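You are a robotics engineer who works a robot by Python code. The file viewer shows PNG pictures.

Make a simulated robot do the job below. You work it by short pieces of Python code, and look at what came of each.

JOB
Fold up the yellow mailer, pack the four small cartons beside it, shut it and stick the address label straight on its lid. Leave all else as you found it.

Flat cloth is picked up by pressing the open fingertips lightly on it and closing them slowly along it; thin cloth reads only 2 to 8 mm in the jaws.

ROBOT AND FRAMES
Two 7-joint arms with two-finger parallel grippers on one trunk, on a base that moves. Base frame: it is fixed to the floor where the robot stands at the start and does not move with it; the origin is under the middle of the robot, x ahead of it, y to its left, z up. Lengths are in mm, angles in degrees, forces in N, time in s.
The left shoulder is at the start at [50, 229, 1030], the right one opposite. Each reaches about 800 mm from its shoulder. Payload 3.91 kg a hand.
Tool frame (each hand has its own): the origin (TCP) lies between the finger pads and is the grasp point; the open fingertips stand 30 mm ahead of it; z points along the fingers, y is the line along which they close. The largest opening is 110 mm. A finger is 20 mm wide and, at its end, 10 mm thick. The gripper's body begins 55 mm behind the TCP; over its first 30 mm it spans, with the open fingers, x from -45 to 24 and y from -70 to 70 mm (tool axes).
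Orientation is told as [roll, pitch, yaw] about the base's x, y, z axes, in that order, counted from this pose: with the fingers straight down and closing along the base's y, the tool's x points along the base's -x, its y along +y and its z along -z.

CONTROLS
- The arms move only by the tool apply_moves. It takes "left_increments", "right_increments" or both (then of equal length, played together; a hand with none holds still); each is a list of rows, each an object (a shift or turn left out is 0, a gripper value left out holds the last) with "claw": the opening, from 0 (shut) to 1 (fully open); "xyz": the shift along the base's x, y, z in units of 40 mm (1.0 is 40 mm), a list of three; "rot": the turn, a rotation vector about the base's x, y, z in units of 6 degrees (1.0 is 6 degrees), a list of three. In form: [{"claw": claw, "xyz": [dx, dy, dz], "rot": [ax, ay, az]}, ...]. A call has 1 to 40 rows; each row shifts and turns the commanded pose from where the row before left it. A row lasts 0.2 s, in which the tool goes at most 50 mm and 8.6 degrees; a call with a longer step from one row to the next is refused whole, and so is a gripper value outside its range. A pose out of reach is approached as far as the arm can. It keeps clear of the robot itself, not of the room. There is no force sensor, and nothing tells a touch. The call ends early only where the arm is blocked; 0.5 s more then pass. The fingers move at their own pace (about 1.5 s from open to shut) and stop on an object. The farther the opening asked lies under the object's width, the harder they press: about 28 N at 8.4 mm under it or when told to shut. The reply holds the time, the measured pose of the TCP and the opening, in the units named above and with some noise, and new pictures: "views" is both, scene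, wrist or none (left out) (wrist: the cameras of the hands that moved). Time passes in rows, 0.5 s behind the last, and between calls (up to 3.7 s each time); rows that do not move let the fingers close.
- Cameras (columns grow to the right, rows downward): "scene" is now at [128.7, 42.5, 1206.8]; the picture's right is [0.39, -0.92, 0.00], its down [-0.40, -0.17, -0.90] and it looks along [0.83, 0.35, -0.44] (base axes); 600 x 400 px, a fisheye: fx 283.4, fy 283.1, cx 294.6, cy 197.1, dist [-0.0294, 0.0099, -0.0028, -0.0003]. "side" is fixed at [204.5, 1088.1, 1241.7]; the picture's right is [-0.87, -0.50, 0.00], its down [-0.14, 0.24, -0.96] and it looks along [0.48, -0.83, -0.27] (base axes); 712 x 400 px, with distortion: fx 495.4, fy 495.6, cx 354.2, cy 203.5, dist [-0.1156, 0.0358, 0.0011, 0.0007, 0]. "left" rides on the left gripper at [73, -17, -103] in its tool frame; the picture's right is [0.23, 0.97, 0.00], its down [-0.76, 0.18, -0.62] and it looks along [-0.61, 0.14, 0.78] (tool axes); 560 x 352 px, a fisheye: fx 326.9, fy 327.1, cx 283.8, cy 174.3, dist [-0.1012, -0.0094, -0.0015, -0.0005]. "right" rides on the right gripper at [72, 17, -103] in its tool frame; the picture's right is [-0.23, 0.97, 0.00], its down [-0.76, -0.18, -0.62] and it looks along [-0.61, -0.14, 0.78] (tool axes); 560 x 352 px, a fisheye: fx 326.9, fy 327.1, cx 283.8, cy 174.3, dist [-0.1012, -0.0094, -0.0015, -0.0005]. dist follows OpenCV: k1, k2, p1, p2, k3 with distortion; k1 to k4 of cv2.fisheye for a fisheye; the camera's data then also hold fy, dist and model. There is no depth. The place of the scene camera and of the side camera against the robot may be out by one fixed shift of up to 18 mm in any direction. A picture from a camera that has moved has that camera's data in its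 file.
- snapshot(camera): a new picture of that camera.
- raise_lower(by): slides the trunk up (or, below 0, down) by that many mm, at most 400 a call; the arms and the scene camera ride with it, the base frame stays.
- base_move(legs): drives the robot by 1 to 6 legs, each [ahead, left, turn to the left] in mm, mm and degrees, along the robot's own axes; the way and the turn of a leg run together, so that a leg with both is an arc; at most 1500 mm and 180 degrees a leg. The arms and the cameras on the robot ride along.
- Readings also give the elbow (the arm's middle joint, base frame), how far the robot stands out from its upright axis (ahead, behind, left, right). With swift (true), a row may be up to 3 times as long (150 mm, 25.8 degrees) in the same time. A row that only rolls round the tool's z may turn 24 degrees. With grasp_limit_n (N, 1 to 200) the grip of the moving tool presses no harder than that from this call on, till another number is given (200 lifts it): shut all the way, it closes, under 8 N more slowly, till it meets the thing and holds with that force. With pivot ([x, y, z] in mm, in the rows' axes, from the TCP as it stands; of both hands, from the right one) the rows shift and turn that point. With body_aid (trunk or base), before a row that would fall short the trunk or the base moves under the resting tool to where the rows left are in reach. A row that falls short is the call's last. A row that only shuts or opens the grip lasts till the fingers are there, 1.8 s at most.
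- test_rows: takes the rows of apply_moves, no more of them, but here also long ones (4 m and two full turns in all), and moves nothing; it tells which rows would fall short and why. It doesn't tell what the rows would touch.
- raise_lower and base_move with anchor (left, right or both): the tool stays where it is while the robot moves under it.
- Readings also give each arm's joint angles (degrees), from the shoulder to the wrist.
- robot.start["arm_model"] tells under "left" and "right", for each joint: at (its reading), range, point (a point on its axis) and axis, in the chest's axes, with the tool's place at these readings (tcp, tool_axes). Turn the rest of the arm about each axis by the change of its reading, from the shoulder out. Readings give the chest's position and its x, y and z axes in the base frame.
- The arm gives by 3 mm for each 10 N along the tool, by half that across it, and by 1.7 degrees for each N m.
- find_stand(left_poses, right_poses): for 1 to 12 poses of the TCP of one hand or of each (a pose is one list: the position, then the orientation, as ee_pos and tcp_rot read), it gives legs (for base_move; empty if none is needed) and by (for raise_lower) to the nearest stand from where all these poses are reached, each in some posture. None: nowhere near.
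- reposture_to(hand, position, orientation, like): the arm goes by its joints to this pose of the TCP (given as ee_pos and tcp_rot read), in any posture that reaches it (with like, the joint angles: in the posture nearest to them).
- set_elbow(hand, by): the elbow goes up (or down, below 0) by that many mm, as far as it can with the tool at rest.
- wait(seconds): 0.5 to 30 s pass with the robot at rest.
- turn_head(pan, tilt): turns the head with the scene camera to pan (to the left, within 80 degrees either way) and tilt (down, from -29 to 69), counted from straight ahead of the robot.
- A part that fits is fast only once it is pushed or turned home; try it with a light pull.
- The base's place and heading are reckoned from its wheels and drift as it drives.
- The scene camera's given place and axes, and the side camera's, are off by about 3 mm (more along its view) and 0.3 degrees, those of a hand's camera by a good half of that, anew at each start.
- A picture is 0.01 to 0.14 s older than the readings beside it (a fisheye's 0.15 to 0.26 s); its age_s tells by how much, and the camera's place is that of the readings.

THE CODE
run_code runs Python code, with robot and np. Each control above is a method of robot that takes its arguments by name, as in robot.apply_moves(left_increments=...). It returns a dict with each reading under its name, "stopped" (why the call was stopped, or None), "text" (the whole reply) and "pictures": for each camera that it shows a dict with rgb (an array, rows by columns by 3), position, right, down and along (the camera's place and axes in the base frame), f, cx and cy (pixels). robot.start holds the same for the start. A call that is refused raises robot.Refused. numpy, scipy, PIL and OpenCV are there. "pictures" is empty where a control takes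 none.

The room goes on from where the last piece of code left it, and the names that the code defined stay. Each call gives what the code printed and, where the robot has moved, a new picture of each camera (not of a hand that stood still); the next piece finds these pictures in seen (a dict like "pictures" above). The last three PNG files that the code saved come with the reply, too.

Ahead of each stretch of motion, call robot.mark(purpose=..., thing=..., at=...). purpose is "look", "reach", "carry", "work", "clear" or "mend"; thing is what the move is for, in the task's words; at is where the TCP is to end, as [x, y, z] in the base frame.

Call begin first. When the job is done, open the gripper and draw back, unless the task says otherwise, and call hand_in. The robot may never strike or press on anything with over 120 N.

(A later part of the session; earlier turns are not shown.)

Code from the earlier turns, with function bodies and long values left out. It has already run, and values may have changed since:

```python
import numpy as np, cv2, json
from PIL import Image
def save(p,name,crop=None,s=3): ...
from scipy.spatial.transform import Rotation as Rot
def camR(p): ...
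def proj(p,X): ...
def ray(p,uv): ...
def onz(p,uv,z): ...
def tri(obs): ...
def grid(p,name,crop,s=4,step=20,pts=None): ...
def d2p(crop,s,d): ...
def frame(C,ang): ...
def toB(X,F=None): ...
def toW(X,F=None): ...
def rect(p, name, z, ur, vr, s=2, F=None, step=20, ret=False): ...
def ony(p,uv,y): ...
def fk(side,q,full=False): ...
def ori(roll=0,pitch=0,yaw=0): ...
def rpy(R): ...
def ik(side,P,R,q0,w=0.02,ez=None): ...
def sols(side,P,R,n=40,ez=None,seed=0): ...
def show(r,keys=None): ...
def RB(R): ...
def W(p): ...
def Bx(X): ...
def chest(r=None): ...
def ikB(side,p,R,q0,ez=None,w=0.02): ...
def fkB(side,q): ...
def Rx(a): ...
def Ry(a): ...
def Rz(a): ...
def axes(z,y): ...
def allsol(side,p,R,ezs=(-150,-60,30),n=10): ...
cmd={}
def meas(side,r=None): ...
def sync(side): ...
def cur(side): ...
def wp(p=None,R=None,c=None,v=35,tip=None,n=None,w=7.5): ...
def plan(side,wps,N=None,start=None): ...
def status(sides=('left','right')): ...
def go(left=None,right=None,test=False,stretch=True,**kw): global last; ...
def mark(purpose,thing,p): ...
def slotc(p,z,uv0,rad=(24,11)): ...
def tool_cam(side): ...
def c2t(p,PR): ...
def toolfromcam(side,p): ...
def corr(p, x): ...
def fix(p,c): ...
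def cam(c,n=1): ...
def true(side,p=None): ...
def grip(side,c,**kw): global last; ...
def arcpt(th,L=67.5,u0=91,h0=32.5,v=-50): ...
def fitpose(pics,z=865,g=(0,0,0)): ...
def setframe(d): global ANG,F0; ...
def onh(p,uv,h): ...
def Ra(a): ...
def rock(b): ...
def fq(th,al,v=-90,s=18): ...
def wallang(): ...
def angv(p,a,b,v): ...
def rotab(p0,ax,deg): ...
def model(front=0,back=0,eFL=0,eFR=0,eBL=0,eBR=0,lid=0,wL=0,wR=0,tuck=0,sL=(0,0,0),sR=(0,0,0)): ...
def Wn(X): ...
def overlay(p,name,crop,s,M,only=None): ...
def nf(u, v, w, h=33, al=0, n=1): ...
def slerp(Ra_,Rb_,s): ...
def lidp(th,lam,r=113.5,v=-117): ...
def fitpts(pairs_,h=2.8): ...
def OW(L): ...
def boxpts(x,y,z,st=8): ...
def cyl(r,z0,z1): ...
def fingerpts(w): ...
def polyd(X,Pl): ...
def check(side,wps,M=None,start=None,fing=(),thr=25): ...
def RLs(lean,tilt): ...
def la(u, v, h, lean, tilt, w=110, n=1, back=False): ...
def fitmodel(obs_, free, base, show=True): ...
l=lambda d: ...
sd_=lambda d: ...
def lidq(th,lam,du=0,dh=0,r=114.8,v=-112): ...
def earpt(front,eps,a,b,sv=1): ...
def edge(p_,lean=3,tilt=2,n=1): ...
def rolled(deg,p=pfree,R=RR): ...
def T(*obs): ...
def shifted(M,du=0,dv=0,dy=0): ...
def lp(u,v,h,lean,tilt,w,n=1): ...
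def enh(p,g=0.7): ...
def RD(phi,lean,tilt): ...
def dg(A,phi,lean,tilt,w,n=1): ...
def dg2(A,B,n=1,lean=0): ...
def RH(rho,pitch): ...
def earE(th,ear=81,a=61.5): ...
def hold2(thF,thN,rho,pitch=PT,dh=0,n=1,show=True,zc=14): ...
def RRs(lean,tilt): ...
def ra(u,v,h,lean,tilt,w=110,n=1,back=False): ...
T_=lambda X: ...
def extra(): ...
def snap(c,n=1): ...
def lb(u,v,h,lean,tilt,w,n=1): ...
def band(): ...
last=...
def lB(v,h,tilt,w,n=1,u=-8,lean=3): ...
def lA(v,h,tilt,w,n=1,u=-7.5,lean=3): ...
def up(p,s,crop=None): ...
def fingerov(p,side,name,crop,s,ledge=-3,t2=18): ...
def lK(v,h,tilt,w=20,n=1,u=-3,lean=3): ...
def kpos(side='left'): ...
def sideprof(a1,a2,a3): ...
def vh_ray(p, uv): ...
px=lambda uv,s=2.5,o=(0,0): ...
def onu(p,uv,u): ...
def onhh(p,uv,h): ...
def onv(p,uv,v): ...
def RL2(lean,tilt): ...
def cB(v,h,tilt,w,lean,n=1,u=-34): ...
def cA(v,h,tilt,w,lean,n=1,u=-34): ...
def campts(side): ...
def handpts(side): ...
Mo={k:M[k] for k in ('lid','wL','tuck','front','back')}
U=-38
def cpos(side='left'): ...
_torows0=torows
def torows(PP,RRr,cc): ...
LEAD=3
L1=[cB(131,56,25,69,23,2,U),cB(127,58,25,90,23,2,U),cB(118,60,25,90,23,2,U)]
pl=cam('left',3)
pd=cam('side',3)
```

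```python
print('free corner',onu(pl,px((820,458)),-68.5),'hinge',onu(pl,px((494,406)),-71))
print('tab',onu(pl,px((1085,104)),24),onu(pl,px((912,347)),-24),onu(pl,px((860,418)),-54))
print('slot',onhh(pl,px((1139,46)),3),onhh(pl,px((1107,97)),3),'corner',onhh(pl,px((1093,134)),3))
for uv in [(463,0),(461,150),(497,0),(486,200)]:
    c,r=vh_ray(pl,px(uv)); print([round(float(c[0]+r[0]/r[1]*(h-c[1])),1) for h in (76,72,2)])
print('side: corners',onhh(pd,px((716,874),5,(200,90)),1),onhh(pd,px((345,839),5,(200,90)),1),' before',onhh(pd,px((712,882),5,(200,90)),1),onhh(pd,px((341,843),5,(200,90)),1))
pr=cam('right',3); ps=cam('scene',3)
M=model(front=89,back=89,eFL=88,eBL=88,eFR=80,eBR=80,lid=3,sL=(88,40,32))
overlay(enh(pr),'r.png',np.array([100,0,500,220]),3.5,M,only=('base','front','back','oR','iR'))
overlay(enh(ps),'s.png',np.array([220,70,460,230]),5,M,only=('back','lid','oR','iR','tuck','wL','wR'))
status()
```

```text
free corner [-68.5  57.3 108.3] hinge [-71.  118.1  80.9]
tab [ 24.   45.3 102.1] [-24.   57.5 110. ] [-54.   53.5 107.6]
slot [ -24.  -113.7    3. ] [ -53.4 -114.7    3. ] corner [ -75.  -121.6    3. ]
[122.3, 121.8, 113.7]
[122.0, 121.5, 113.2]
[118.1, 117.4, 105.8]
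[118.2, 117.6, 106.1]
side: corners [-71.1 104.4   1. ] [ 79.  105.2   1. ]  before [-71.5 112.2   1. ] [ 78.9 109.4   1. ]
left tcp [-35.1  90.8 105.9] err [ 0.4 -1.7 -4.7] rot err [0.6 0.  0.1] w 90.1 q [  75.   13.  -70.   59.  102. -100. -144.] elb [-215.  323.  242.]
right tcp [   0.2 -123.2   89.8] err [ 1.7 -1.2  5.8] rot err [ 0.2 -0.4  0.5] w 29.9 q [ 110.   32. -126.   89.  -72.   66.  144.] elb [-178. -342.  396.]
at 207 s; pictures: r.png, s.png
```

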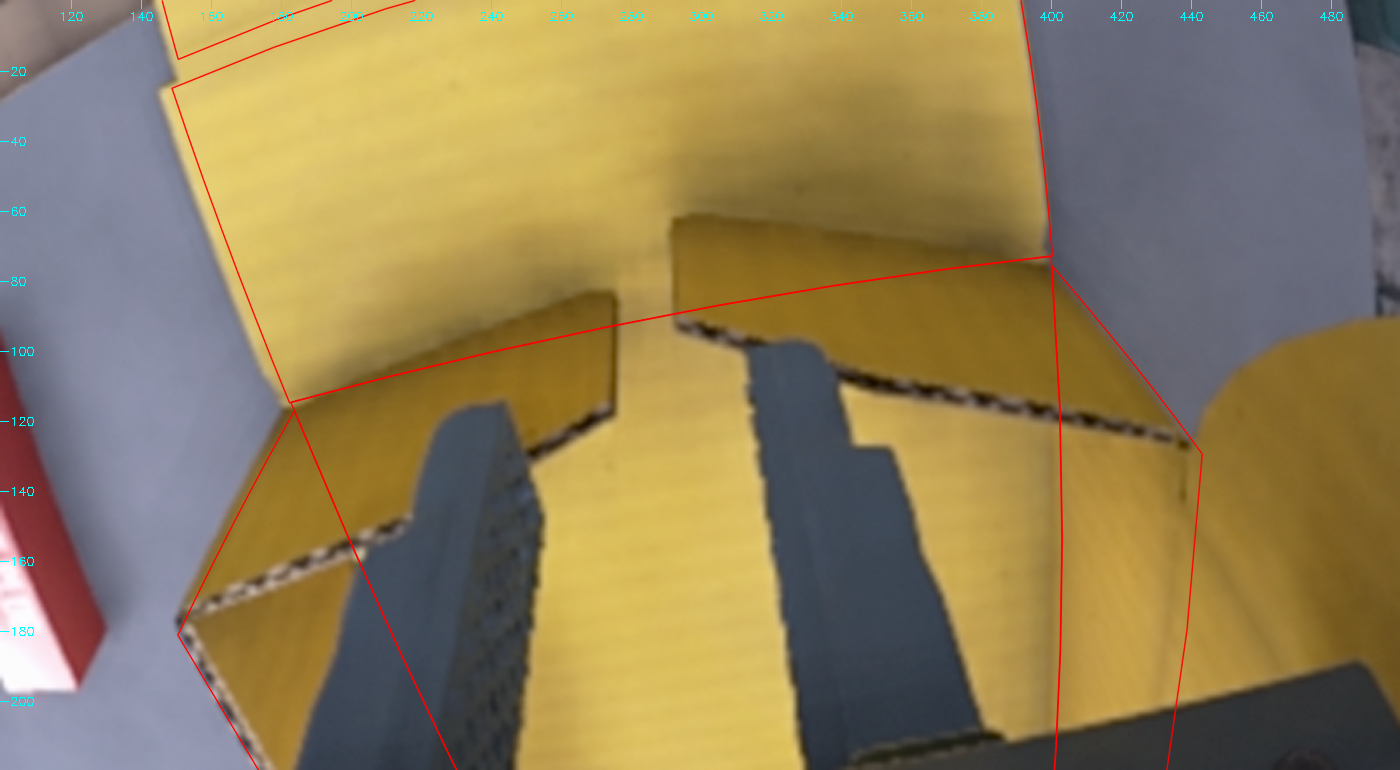

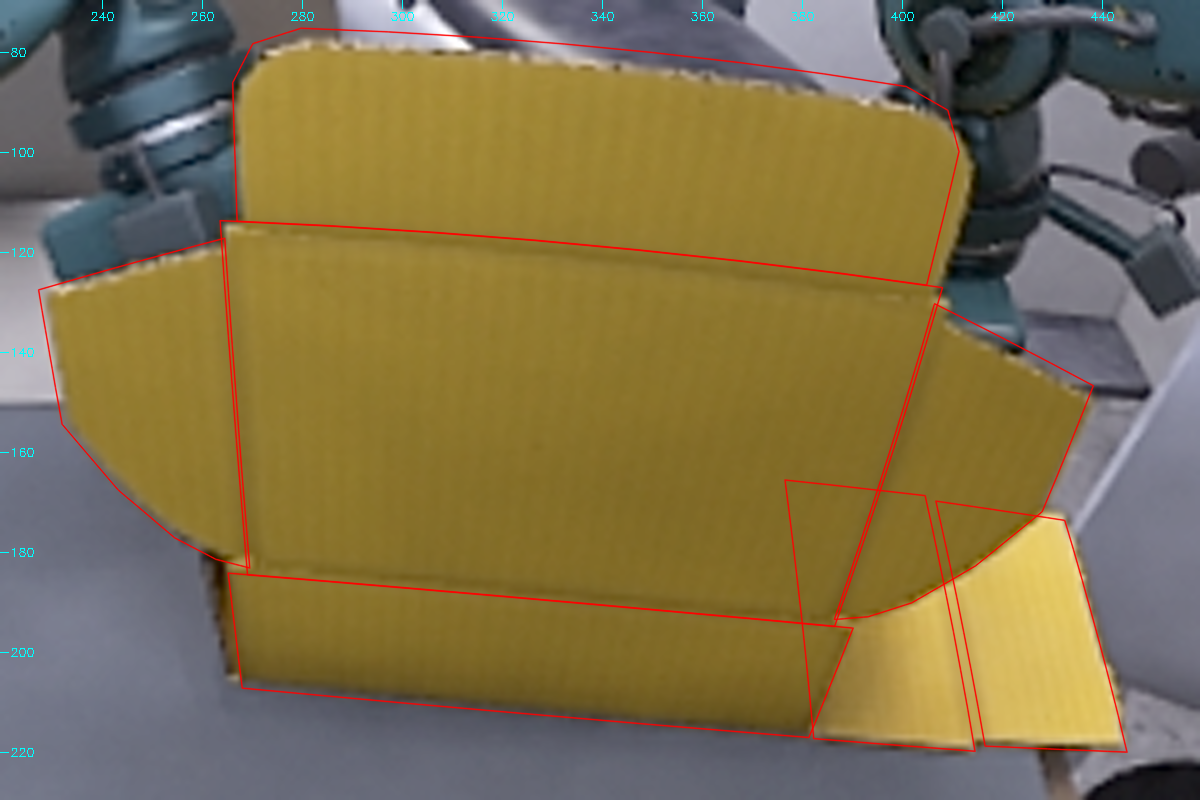

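```python
L1=[cB(118,57,43,90,20,3,U),cB(118,57,44,90,20,2,U),cB(118,57,43,44,20,4,U),cB(118,57,38,44,21,1.5,U),cB(117.5,58.5,14,44,23,3.5,U)]
e=check('left',L1,Mo,fing=('back','wL','lid'),thr=40)
go(left=L1,test=True)
```

```text
left 14 rows {'gusR': (37.0, 10), 'lid': (18.3, 0), 'f:lid': (15.8, 5), 'wL': (12.7, 5), 'f:wL': (20.4, 14), 'tuck': (26.2, 0), 'f:back': (20.7, 14), 'hmin': (82.2, 9), 'f:hmin': (51.7, 8)}
14 rows; every row is in reach
at 207 s; pictures: scene, side
```

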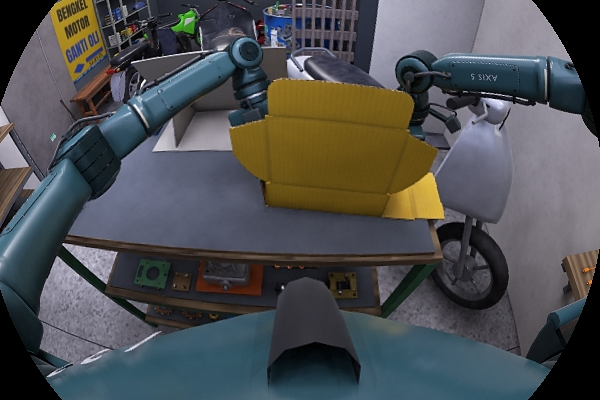

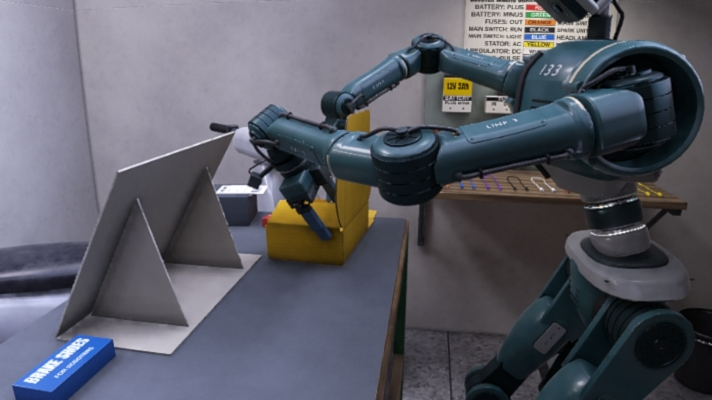

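```python
LEAD=2
mark('work','yellow mailer: left inner wall',[-35,103,95])
go(left=L1); extra(); cpos()
pl=cam('left',3); pd=cam('side',3); Image.fromarray(up(enh(pl),2.5)).save('l.png'); Image.fromarray(up(enh(pd),5,(200,90,400,280))).save('d.png')
```

```text
t 210.1 14 rows
left tcp [-35.6 105.1  92.2] err [-0.1 -0.6 -5.2] rot err [ 0.7 -0.3  0.2] w 43.9 q [  76.   11.  -74.   58.   96. -103. -141.] elb [-213.  316.  249.]
extra: [] []
outer pad corner [-36.5 119.4  57.2] inner [-36.5  76.7  67.4] rail [  9.1 115.  133.4] y [ 0.  -1.   0.2] w 43.9
at 210 s; pictures: scene, left, side, l.png, d.png
```

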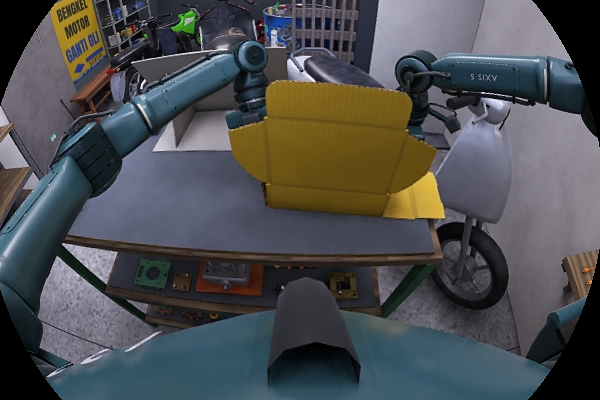

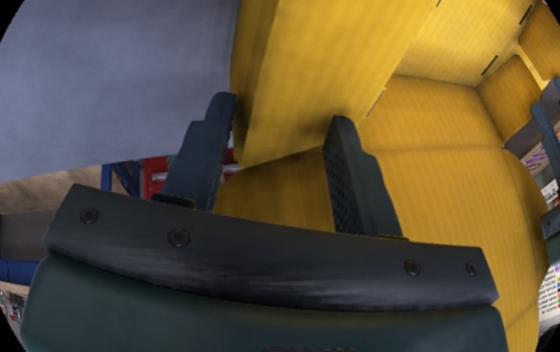

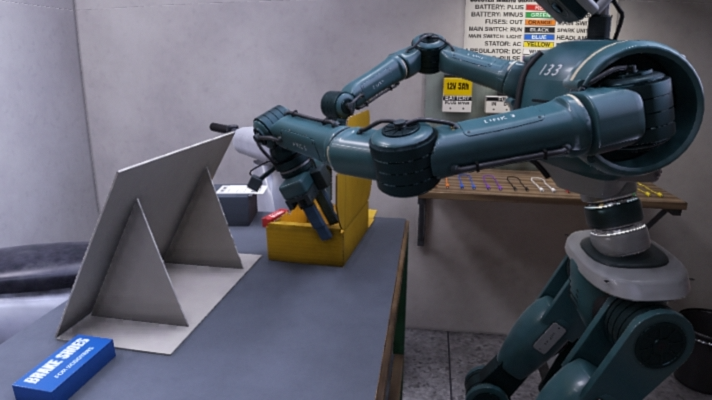

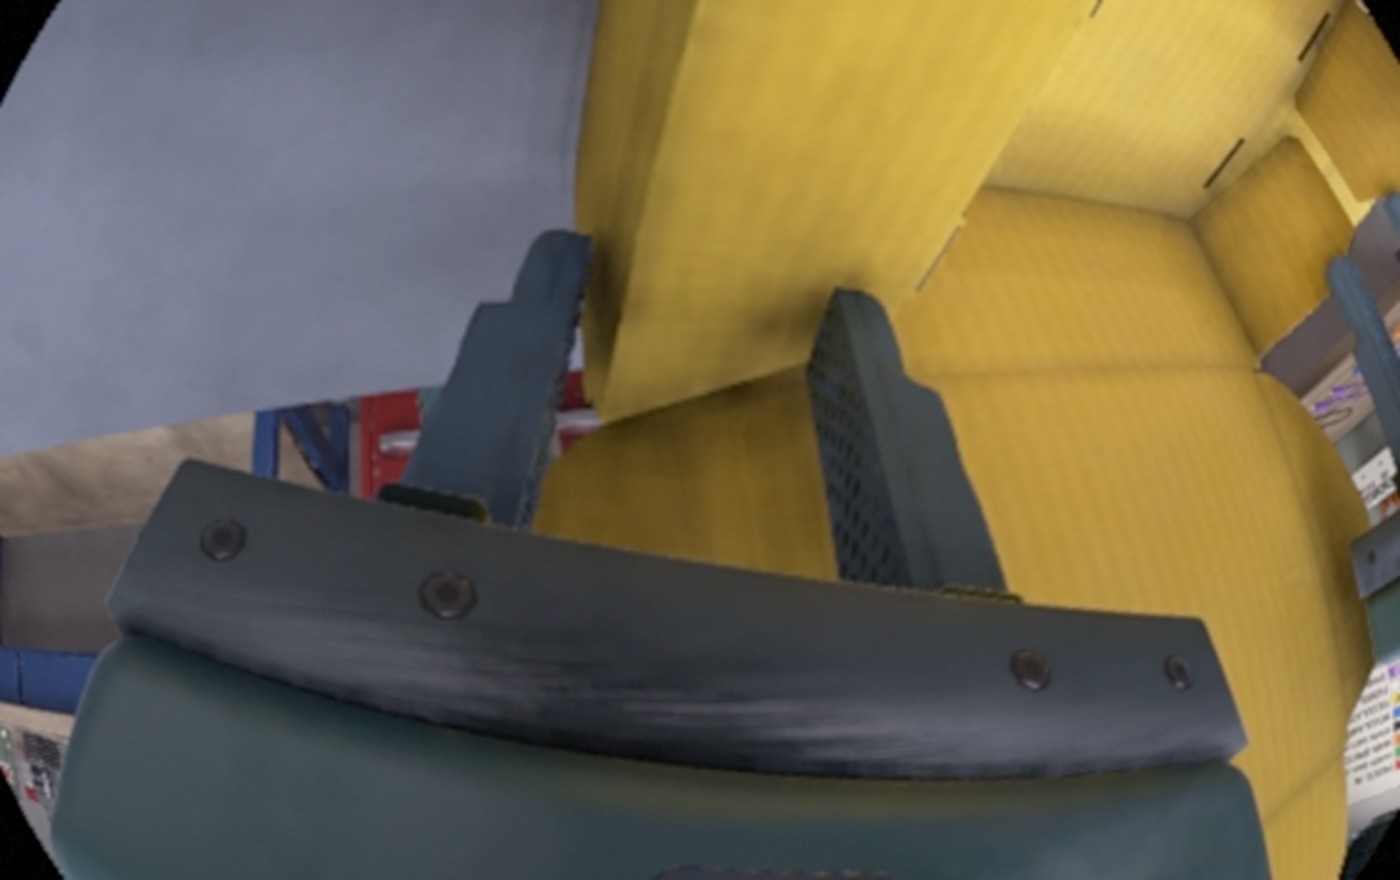

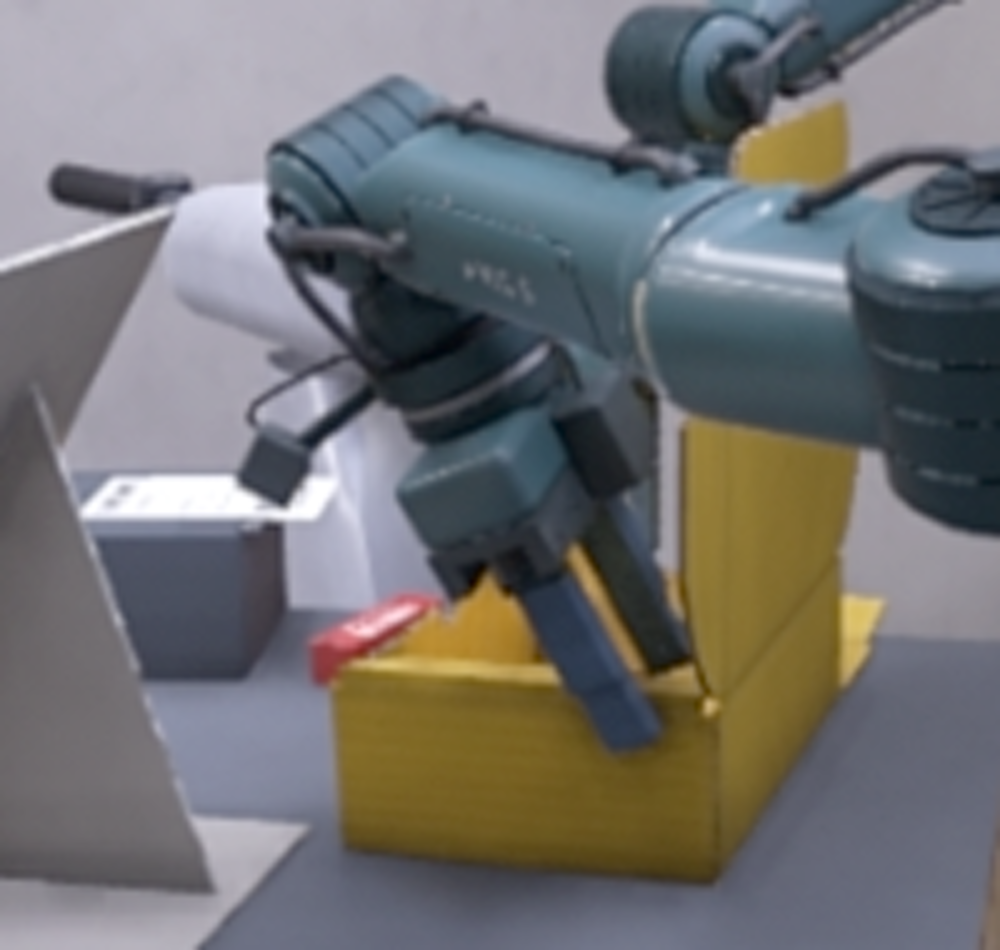

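```python
print('slot',onhh(pl,px((1243,140)),3),onhh(pl,px((1206,186)),3),onhh(pl,px((1329,13)),3),onhh(pl,px((1300,59)),3))
for uv in [(598,0),(578,150),(576,200),(698,0),(650,170),(615,380)]:
    c,r=vh_ray(pl,px(uv)); print(uv,c,[round(float(c[0]+r[0]/r[1]*(h-c[1])),1) for h in (75,72,1)])
print('side: corners',onhh(pd,px((716,882),5,(200,90)),1),onhh(pd,px((345,848),5,(200,90)),1))
pr=cam('right',3)
overlay(enh(pr),'r.png',np.array([100,0,500,220]),3.5,M,only=('base','front','back','oR','iR'))
```

```text
slot [-15.7 -91.    3. ] [-42.5 -90.6   3. ] [ 57.4 -91.1   3. ] [ 30.  -90.8   3. ]
(598, 0) [136.3 153.4] [127.2, 126.8, 118.5]
(578, 150) [136.3 153.4] [126.7, 126.3, 117.5]
(576, 200) [136.3 153.4] [126.0, 125.6, 116.2]
(698, 0) [136.3 153.4] [116.0, 115.2, 96.7]
(650, 170) [136.3 153.4] [116.6, 115.8, 97.9]
(615, 380) [136.3 153.4] [114.6, 113.8, 94.1]
side: corners [-73.  111.8   1. ] [ 75.4 113.8   1. ]
at 210 s; pictures: r.png
```

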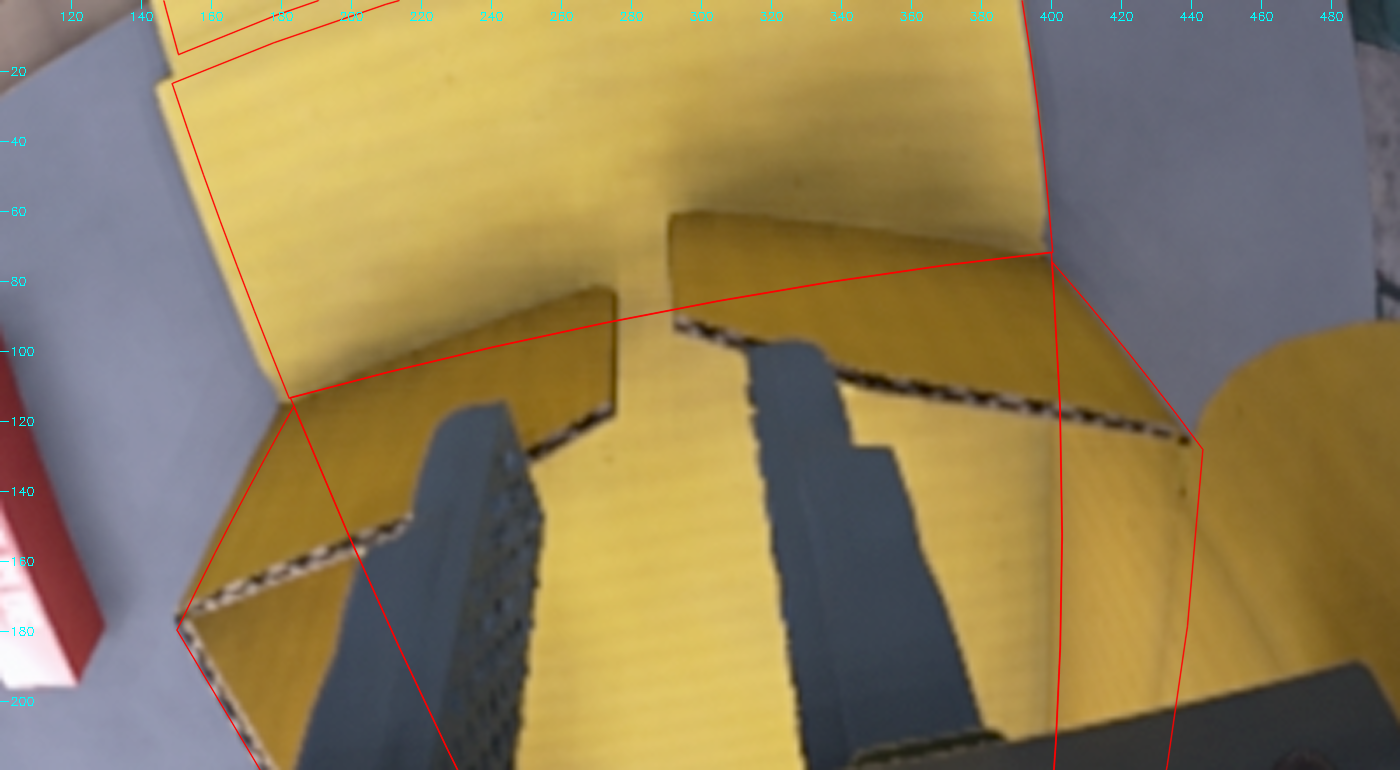

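```python
pl2=cam('left',4)
print(pl['position']-pl2['position'],np.degrees(Rot.from_matrix(camR(pl)@camR(pl2).T).as_rotvec()),np.abs(pl['rgb'].astype(float)-pl2['rgb']).mean())
M=model(front=89,back=89,eFL=88,eBL=88,eFR=80,eBR=80,lid=3,sL=(88,50,55))
overlay(enh(pl2),'l.png',np.array([160,0,560,230]),3.5,M,only=('base','front','back','oL','iL','lid','eBR'))
Image.fromarray(up(enh(pl2),2.5)).save('l2.png')
```

```text
[0. 0. 0.] [-0.  0. -0.] 1.1017349837662338
at 210 s; pictures: l.png, l2.png
```

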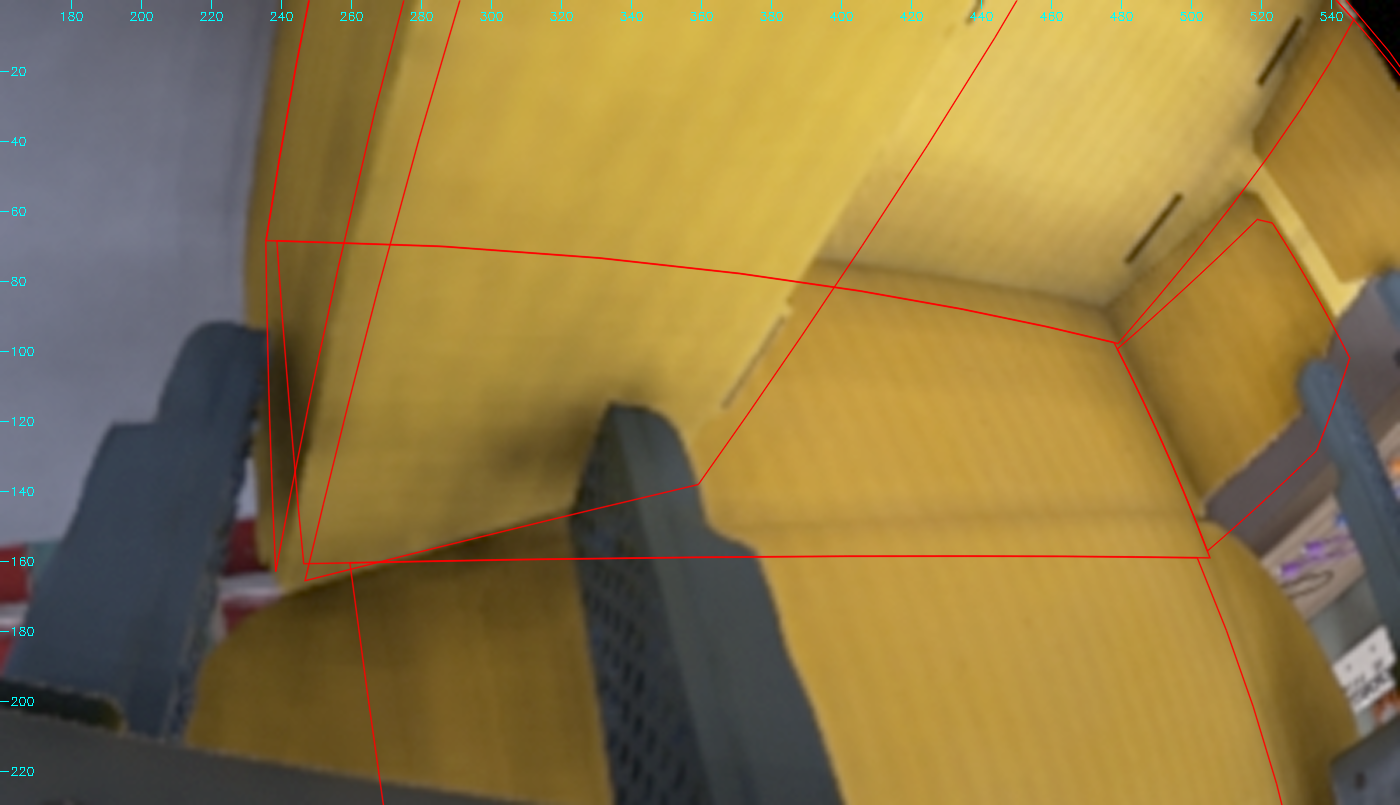

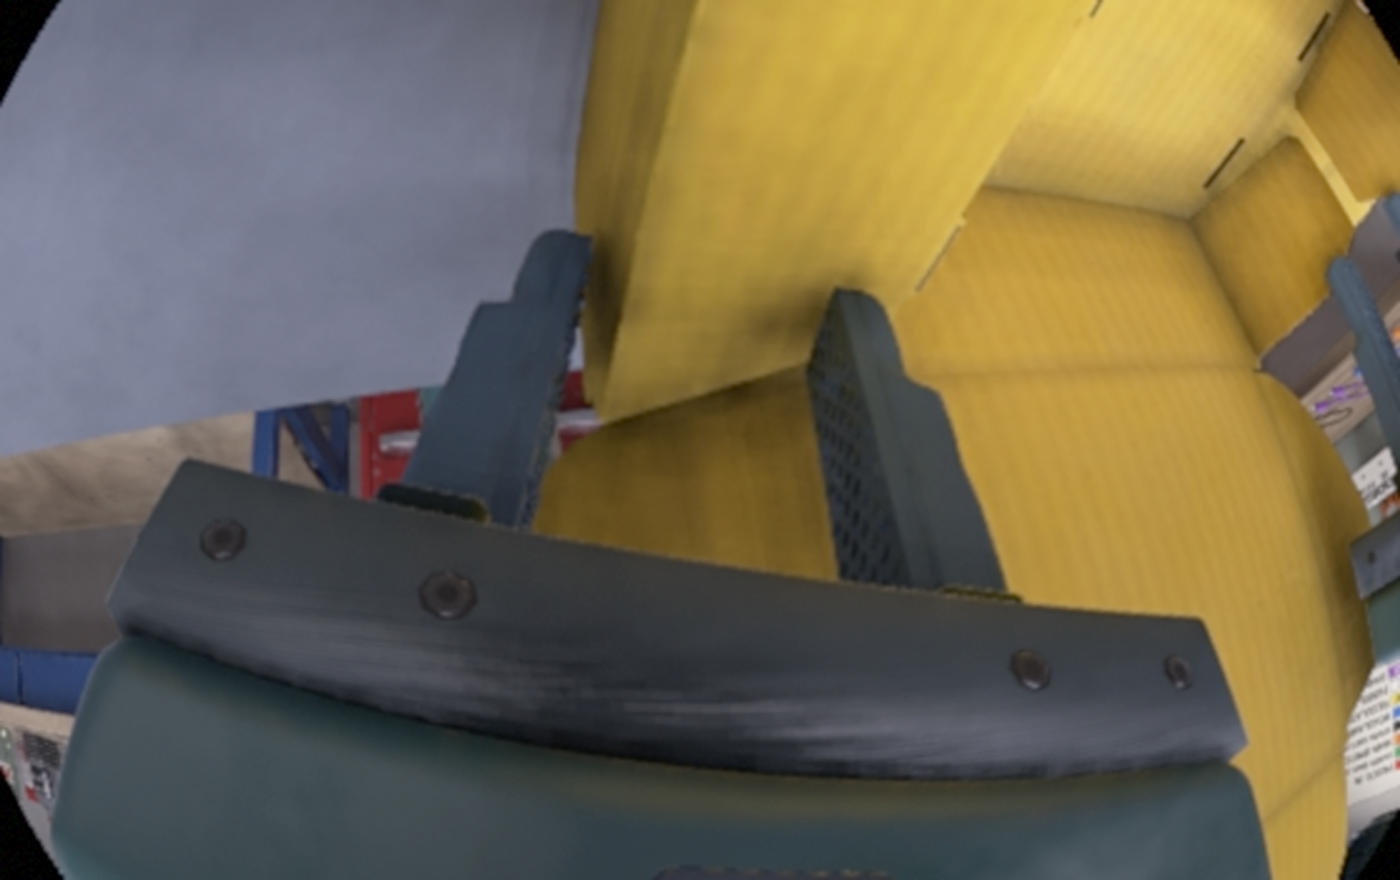

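```python
L2=[cA(74,61,1,43,24,2,U),cA(80,49,0,36.5,24,2,U),cA(88,39.5,0,28,25,2,U),cA(98,33,0,19,26,2,U),cA(103.5,26,0,13,28,2,U),cA(104,15,0,13,30.5,2.5,U),cA(104,14.5,0,13,30.5,1,U)]
e=check('left',L2,Mo,fing=('back','wL','lid'),thr=30)
mark('work','yellow mailer: left inner wall',[-31,112,45])
go(left=L2); extra(); cpos()
pl=cam('left',3); pd=cam('side',3); Image.fromarray(up(enh(pl),2.5)).save('l.png'); Image.fromarray(up(enh(pd),5,(200,90,400,280))).save('d.png')
```

```text
left 14 rows {'signboard': (22.8, 11), 'gusR': (26.7, 14), 'lid': (18.8, 0), 'f:lid': (18.0, 0), 'wL': (18.9, 0), 'f:wL': (19.4, 2), 'front': (19.8, 14), 'f:back': (18.4, 7), 'hmin': (79.7, 14), 'f:hmin': (17.5, 14)}
t 213.2 14 rows
left tcp [-33.2 108.1  45.3] err [-1.8 -4.4 -3.1] rot err [ 0.3 -0.4 -0.2] w 13.1 q [  76.   -1.  -81.   36.   90. -110. -147.] elb [-205.  246.  246.]
extra: [] []
outer pad corner [-36.9 115.5  13.9] inner [-37.  102.4  13.8] rail [ 17.6 108.3  80.5] y [-0. -1. -0.] w 13.1
at 213 s; pictures: scene, left, side, l.png, d.png
```

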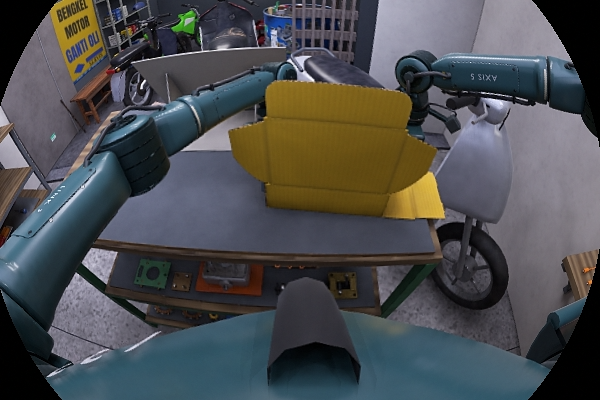

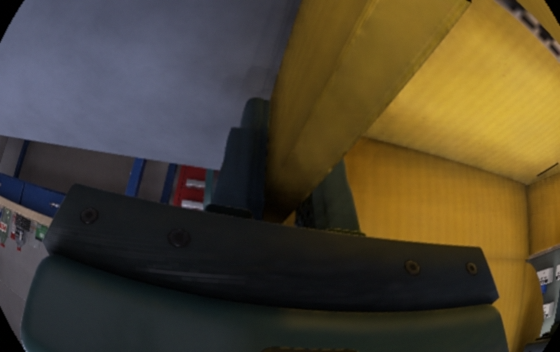

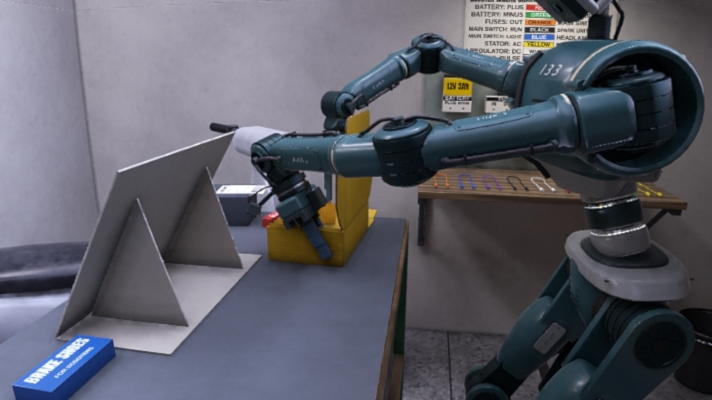

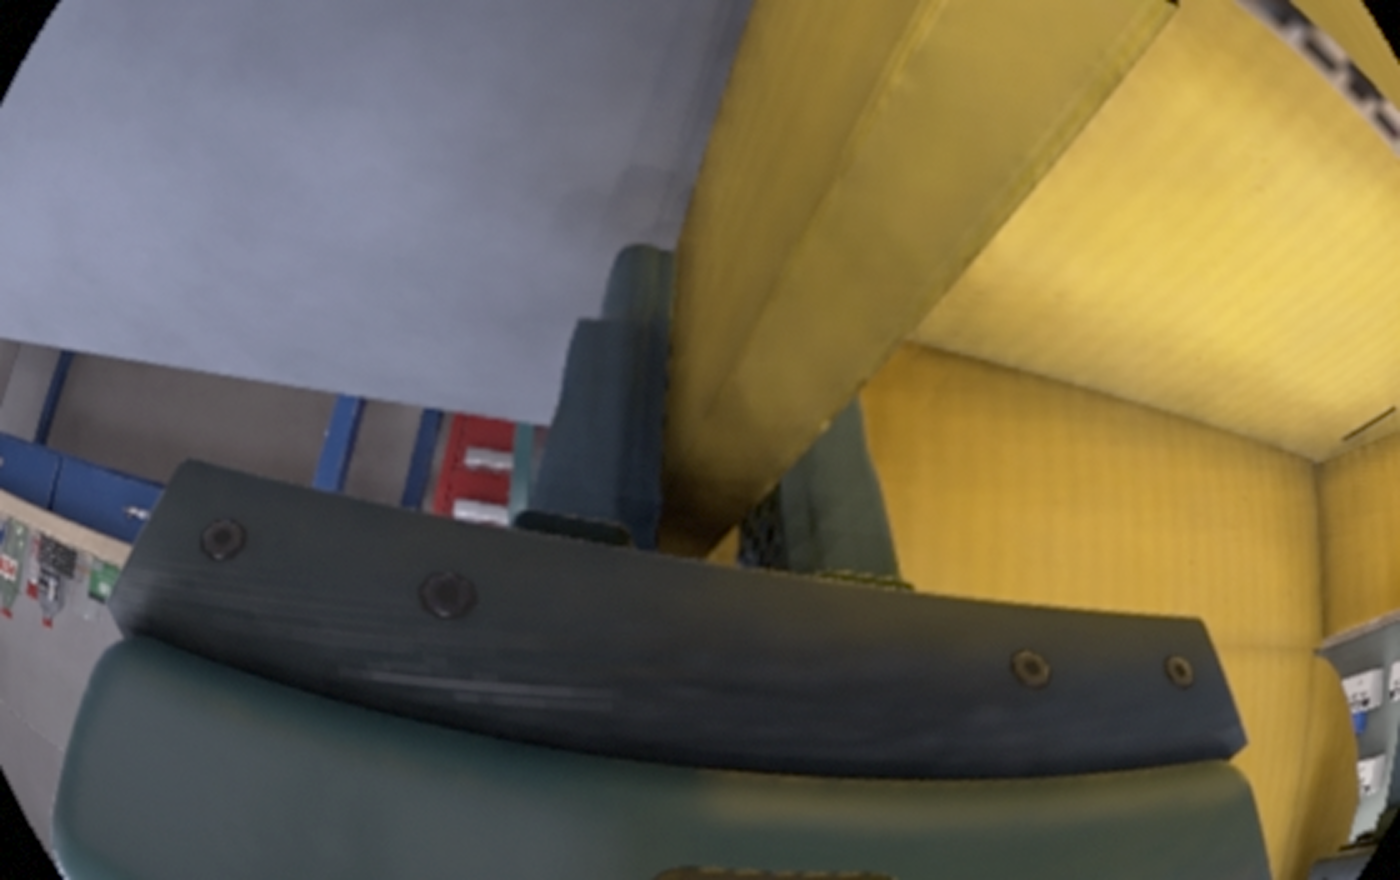

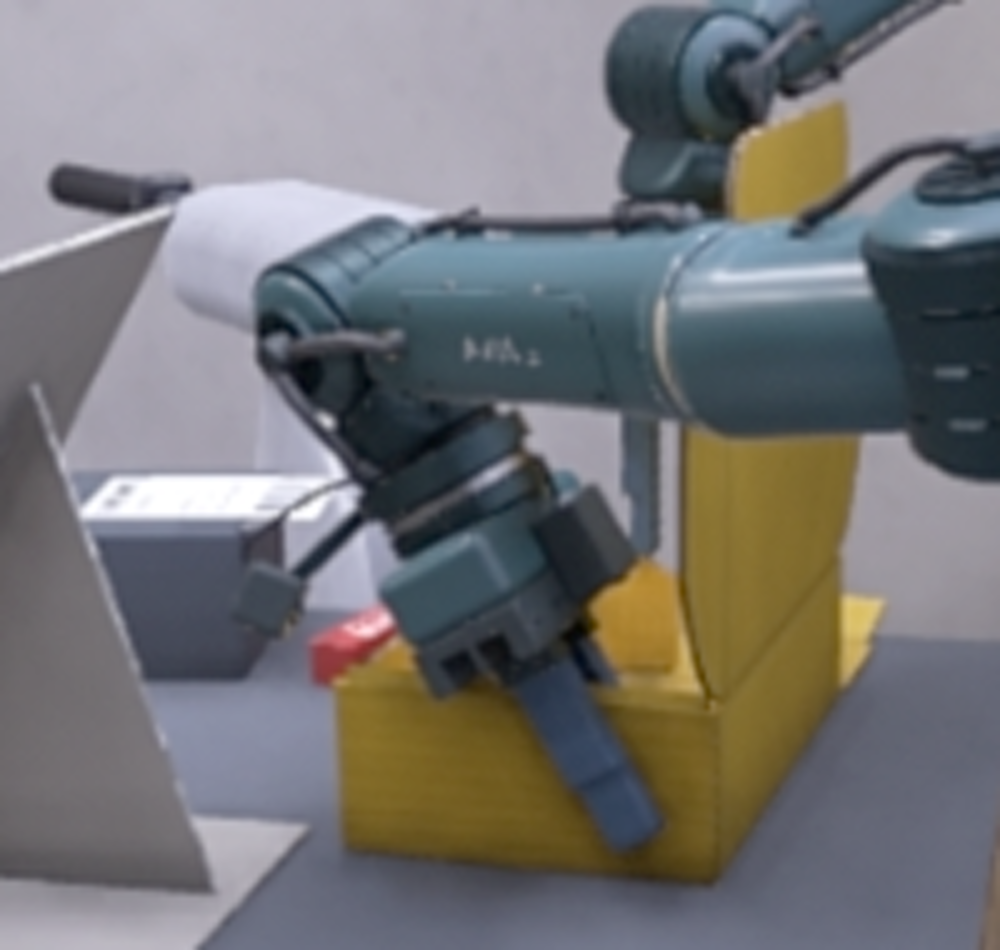

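```python
p0,R0=cur('left'); print(p0)
mark('work','yellow mailer: left inner wall tabs',p0+[0,2.2,-18])
go(left=[wp(p0+[0,2.2,-4],c=6,n=3),wp(p0+[0,2.2,-5],n=1),wp(p0+[0,2.2,-18],n=4),wp(p0+[0,2.2,-18],n=1)]); extra(); cpos()
print(last['text'])
pl=cam('left',3); pd=cam('side',3); Image.fromarray(up(enh(pl),2.5)).save('l.png'); Image.fromarray(up(enh(pd),5,(200,90,400,280))).save('d.png')
```

```text
[-31.4 112.5  48.4]
t 215.1 9 rows
left tcp [-32.2 110.7  37.4] err [-0.8 -4.   7. ] rot err [ 47.   -0.4 173.5] w 8.9 q [  76.   -3.  -82.   33.   90. -110. -150.] elb [-203.  239.  244.]
extra: [] []
outer pad corner [-36.8 114.4   6.2] inner [-36.9 105.5   6.1] rail [ 18.1 109.6  72.5] y [-0. -1. -0.] w 8.9
t: 215.1
left_ee_pos: [690.2, 360.8, 899.4]
left_tcp_rot: [-0.2, -30.3, -164.0]
left_width: 8.9
left_joint angles: [75.6, -2.7, -81.6, 32.9, 89.5, -109.6, -149.5]
left_elbow: [490.7, 436.4, 1105.8]
right_ee_pos: [785.3, 145.3, 952.9]
right_tcp_rot: [-0.8, -0.2, 106.6]
right_width: 30.1
right_joint angles: [109.5, 32.2, -126.2, 89.2, -71.8, 65.4, 143.8]
right_elbow: [677.5, -110.2, 1258.7]
left joints allow a turn about the tool's z of: [20.0, -320.0]
trunk travel left (down, up): [-399.0, 104.0]
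robot x, y, heading: [239.1, 118.2, 22.6]
stands out: [659.0, 295.0, 295.0, 455.0]
chest position: [241.4, 120.5, 1178.1]
chest axes: [[0.9226, 0.3859, 0.003], [-0.3859, 0.9226, 0.0001], [-0.0027, -0.0012, 1.0]]
head pan, tilt: [0.0, 49.9]
at 215 s; pictures: scene, left, side, l.png, d.png
```

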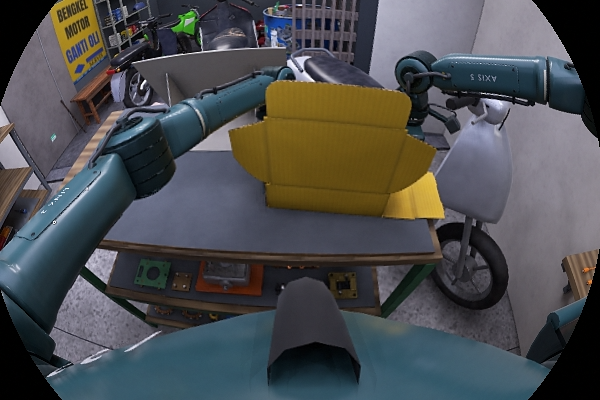

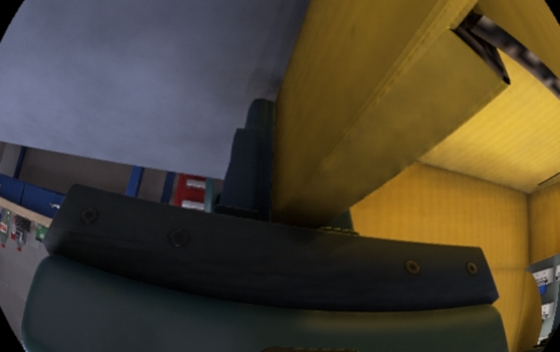

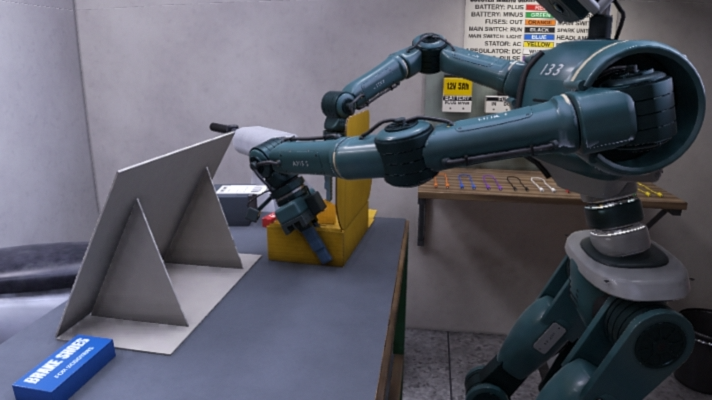

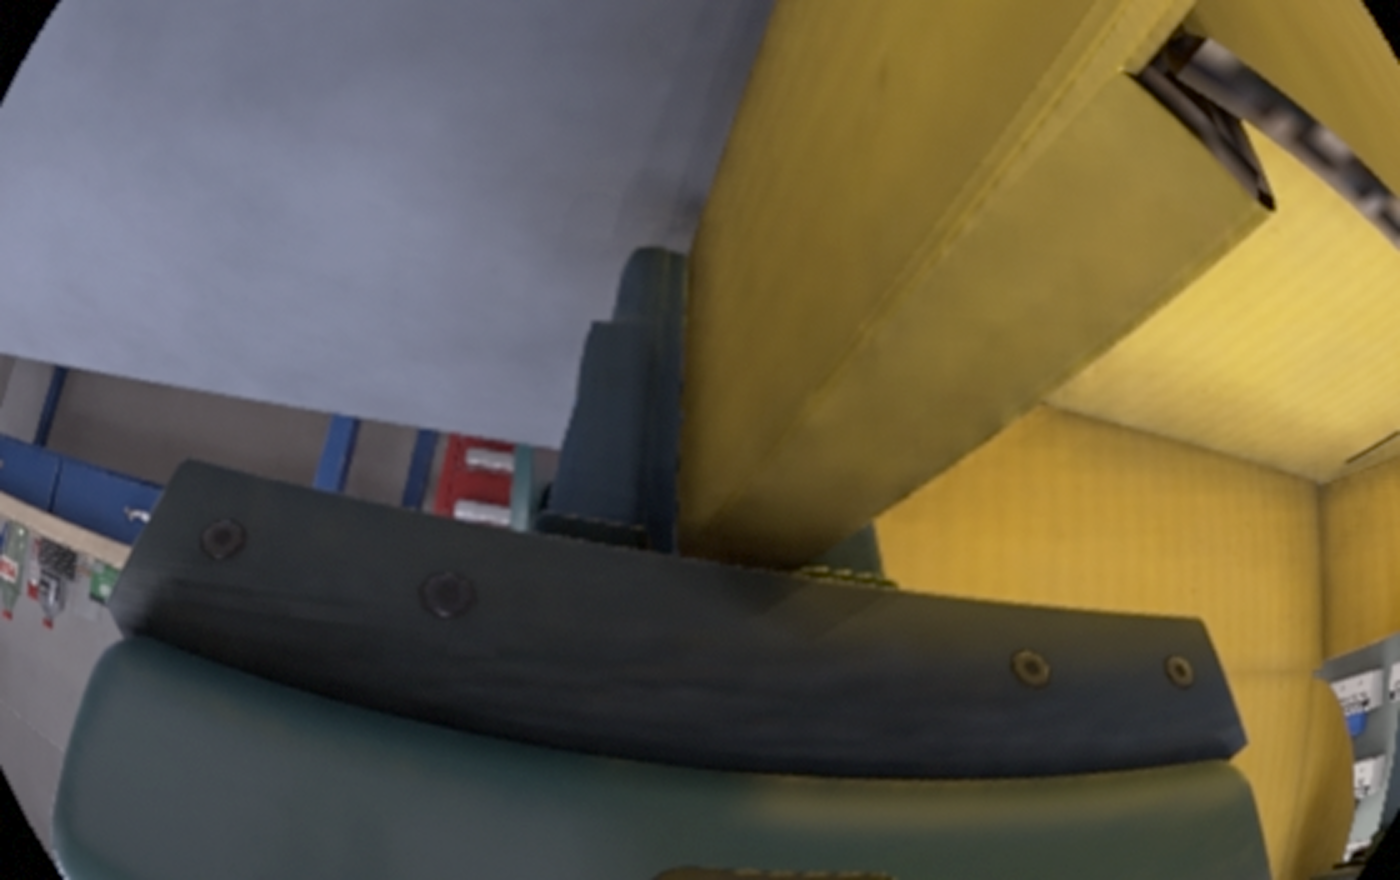

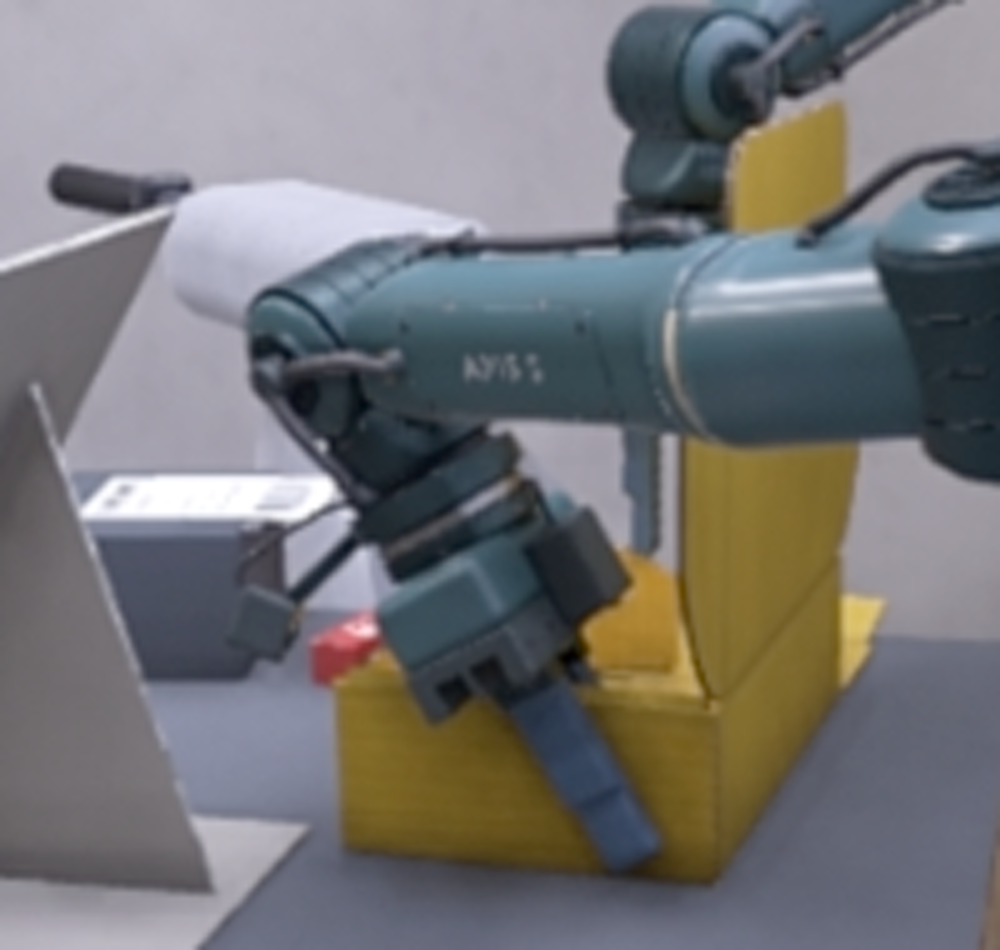

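```python
R0=np.diag([-1.,1.,-1.]); status()
print('cam',Bx(pl['position']))
for n_,uv in (('strip outer',(1130,72)),('strip inner',(1275,208)),('outer wall top',(1180,25)),('far wall top in',(1400,235)),('far wall top out',(1400,190))):
    print(n_,[np.round(onu(pl,px(uv),u),1) for u in (70,71,72,73.7)])
for n_,uvs in (('strip outer',[(1130,72),(1000,195),(900,300)]),('strip inner',[(1275,208),(1100,350),(900,503)]),('wall top outer',[(1125,0),(1000,150),(870,325)]),('foot',[(775,0),(735,120),(700,225)])):
    for uv in uvs:
        c,r=vh_ray(pl,px(uv)); print(n_,uv,[round(float(c[0]+r[0]/r[1]*(h-c[1])),1) for h in (75,73,71,1)])
Image.fromarray(up(enh(pl,0.55),8,(400,0,560,110))).save('l.png')
```

```text
left tcp [-32.2 110.7  37.4] err [-0.8 -4.   7. ] rot err [ 0.2 -0.2 -0.3] w 8.9 q [  76.   -3.  -82.   33.   90. -110. -150.] elb [-203.  239.  244.]
right tcp [  -0.9 -122.8   90.9] err [ 0.6 -0.8  6.9] rot err [ 0.2 -0.8  0.4] w 30.1 q [ 110.   32. -126.   89.  -72.   65.  144.] elb [-176. -338.  397.]
cam [ 83.3 125.3  88.3]
strip outer [array([ 70. , 110. ,  66.5]), array([ 71. , 111.2,  68.1]), array([ 72. , 112.3,  69.8]), array([ 73.7, 114.3,  72.6])]
strip inner [array([ 70. , 103.1,  69.8]), array([ 71. , 104.8,  71.2]), array([ 72. , 106.5,  72.6]), array([ 73.7, 109.3,  75. ])]
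outer wall top [array([ 70. , 104.6,  59.6]), array([ 71. , 106.2,  61.7]), array([ 72. , 107.7,  63.9]), array([ 73.7, 110.4,  67.5])]
far wall top in [array([70. , 85.3, 63.2]), array([71. , 88.3, 65.1]), array([72. , 91.3, 67. ]), array([73.7, 96.4, 70.2])]
far wall top out [array([70. , 79.5, 56.9]), array([71. , 83. , 59.3]), array([72. , 86.4, 61.6]), array([73.7, 92.2, 65.6])]
strip outer (1130, 72) [116.0, 114.6, 113.2, 64.0]
strip outer (1000, 195) [116.7, 115.4, 114.1, 68.4]
strip outer (900, 300) [117.1, 115.8, 114.6, 71.0]
strip inner (1275, 208) [109.3, 106.9, 104.5, 20.2]
strip inner (1100, 350) [109.5, 107.1, 104.7, 21.2]
strip inner (900, 503) [109.1, 106.6, 104.2, 18.4]
wall top outer (1125, 0) [117.2, 116.0, 114.7, 71.8]
wall top outer (1000, 150) [117.5, 116.3, 115.1, 73.7]
wall top outer (870, 325) [117.4, 116.2, 115.0, 73.0]
foot (775, 0) [123.6, 123.4, 123.1, 114.2]
foot (735, 120) [123.6, 123.3, 123.1, 113.9]
foot (700, 225) [123.6, 123.3, 123.0, 113.8]
at 215 s; pictures: l.png
```

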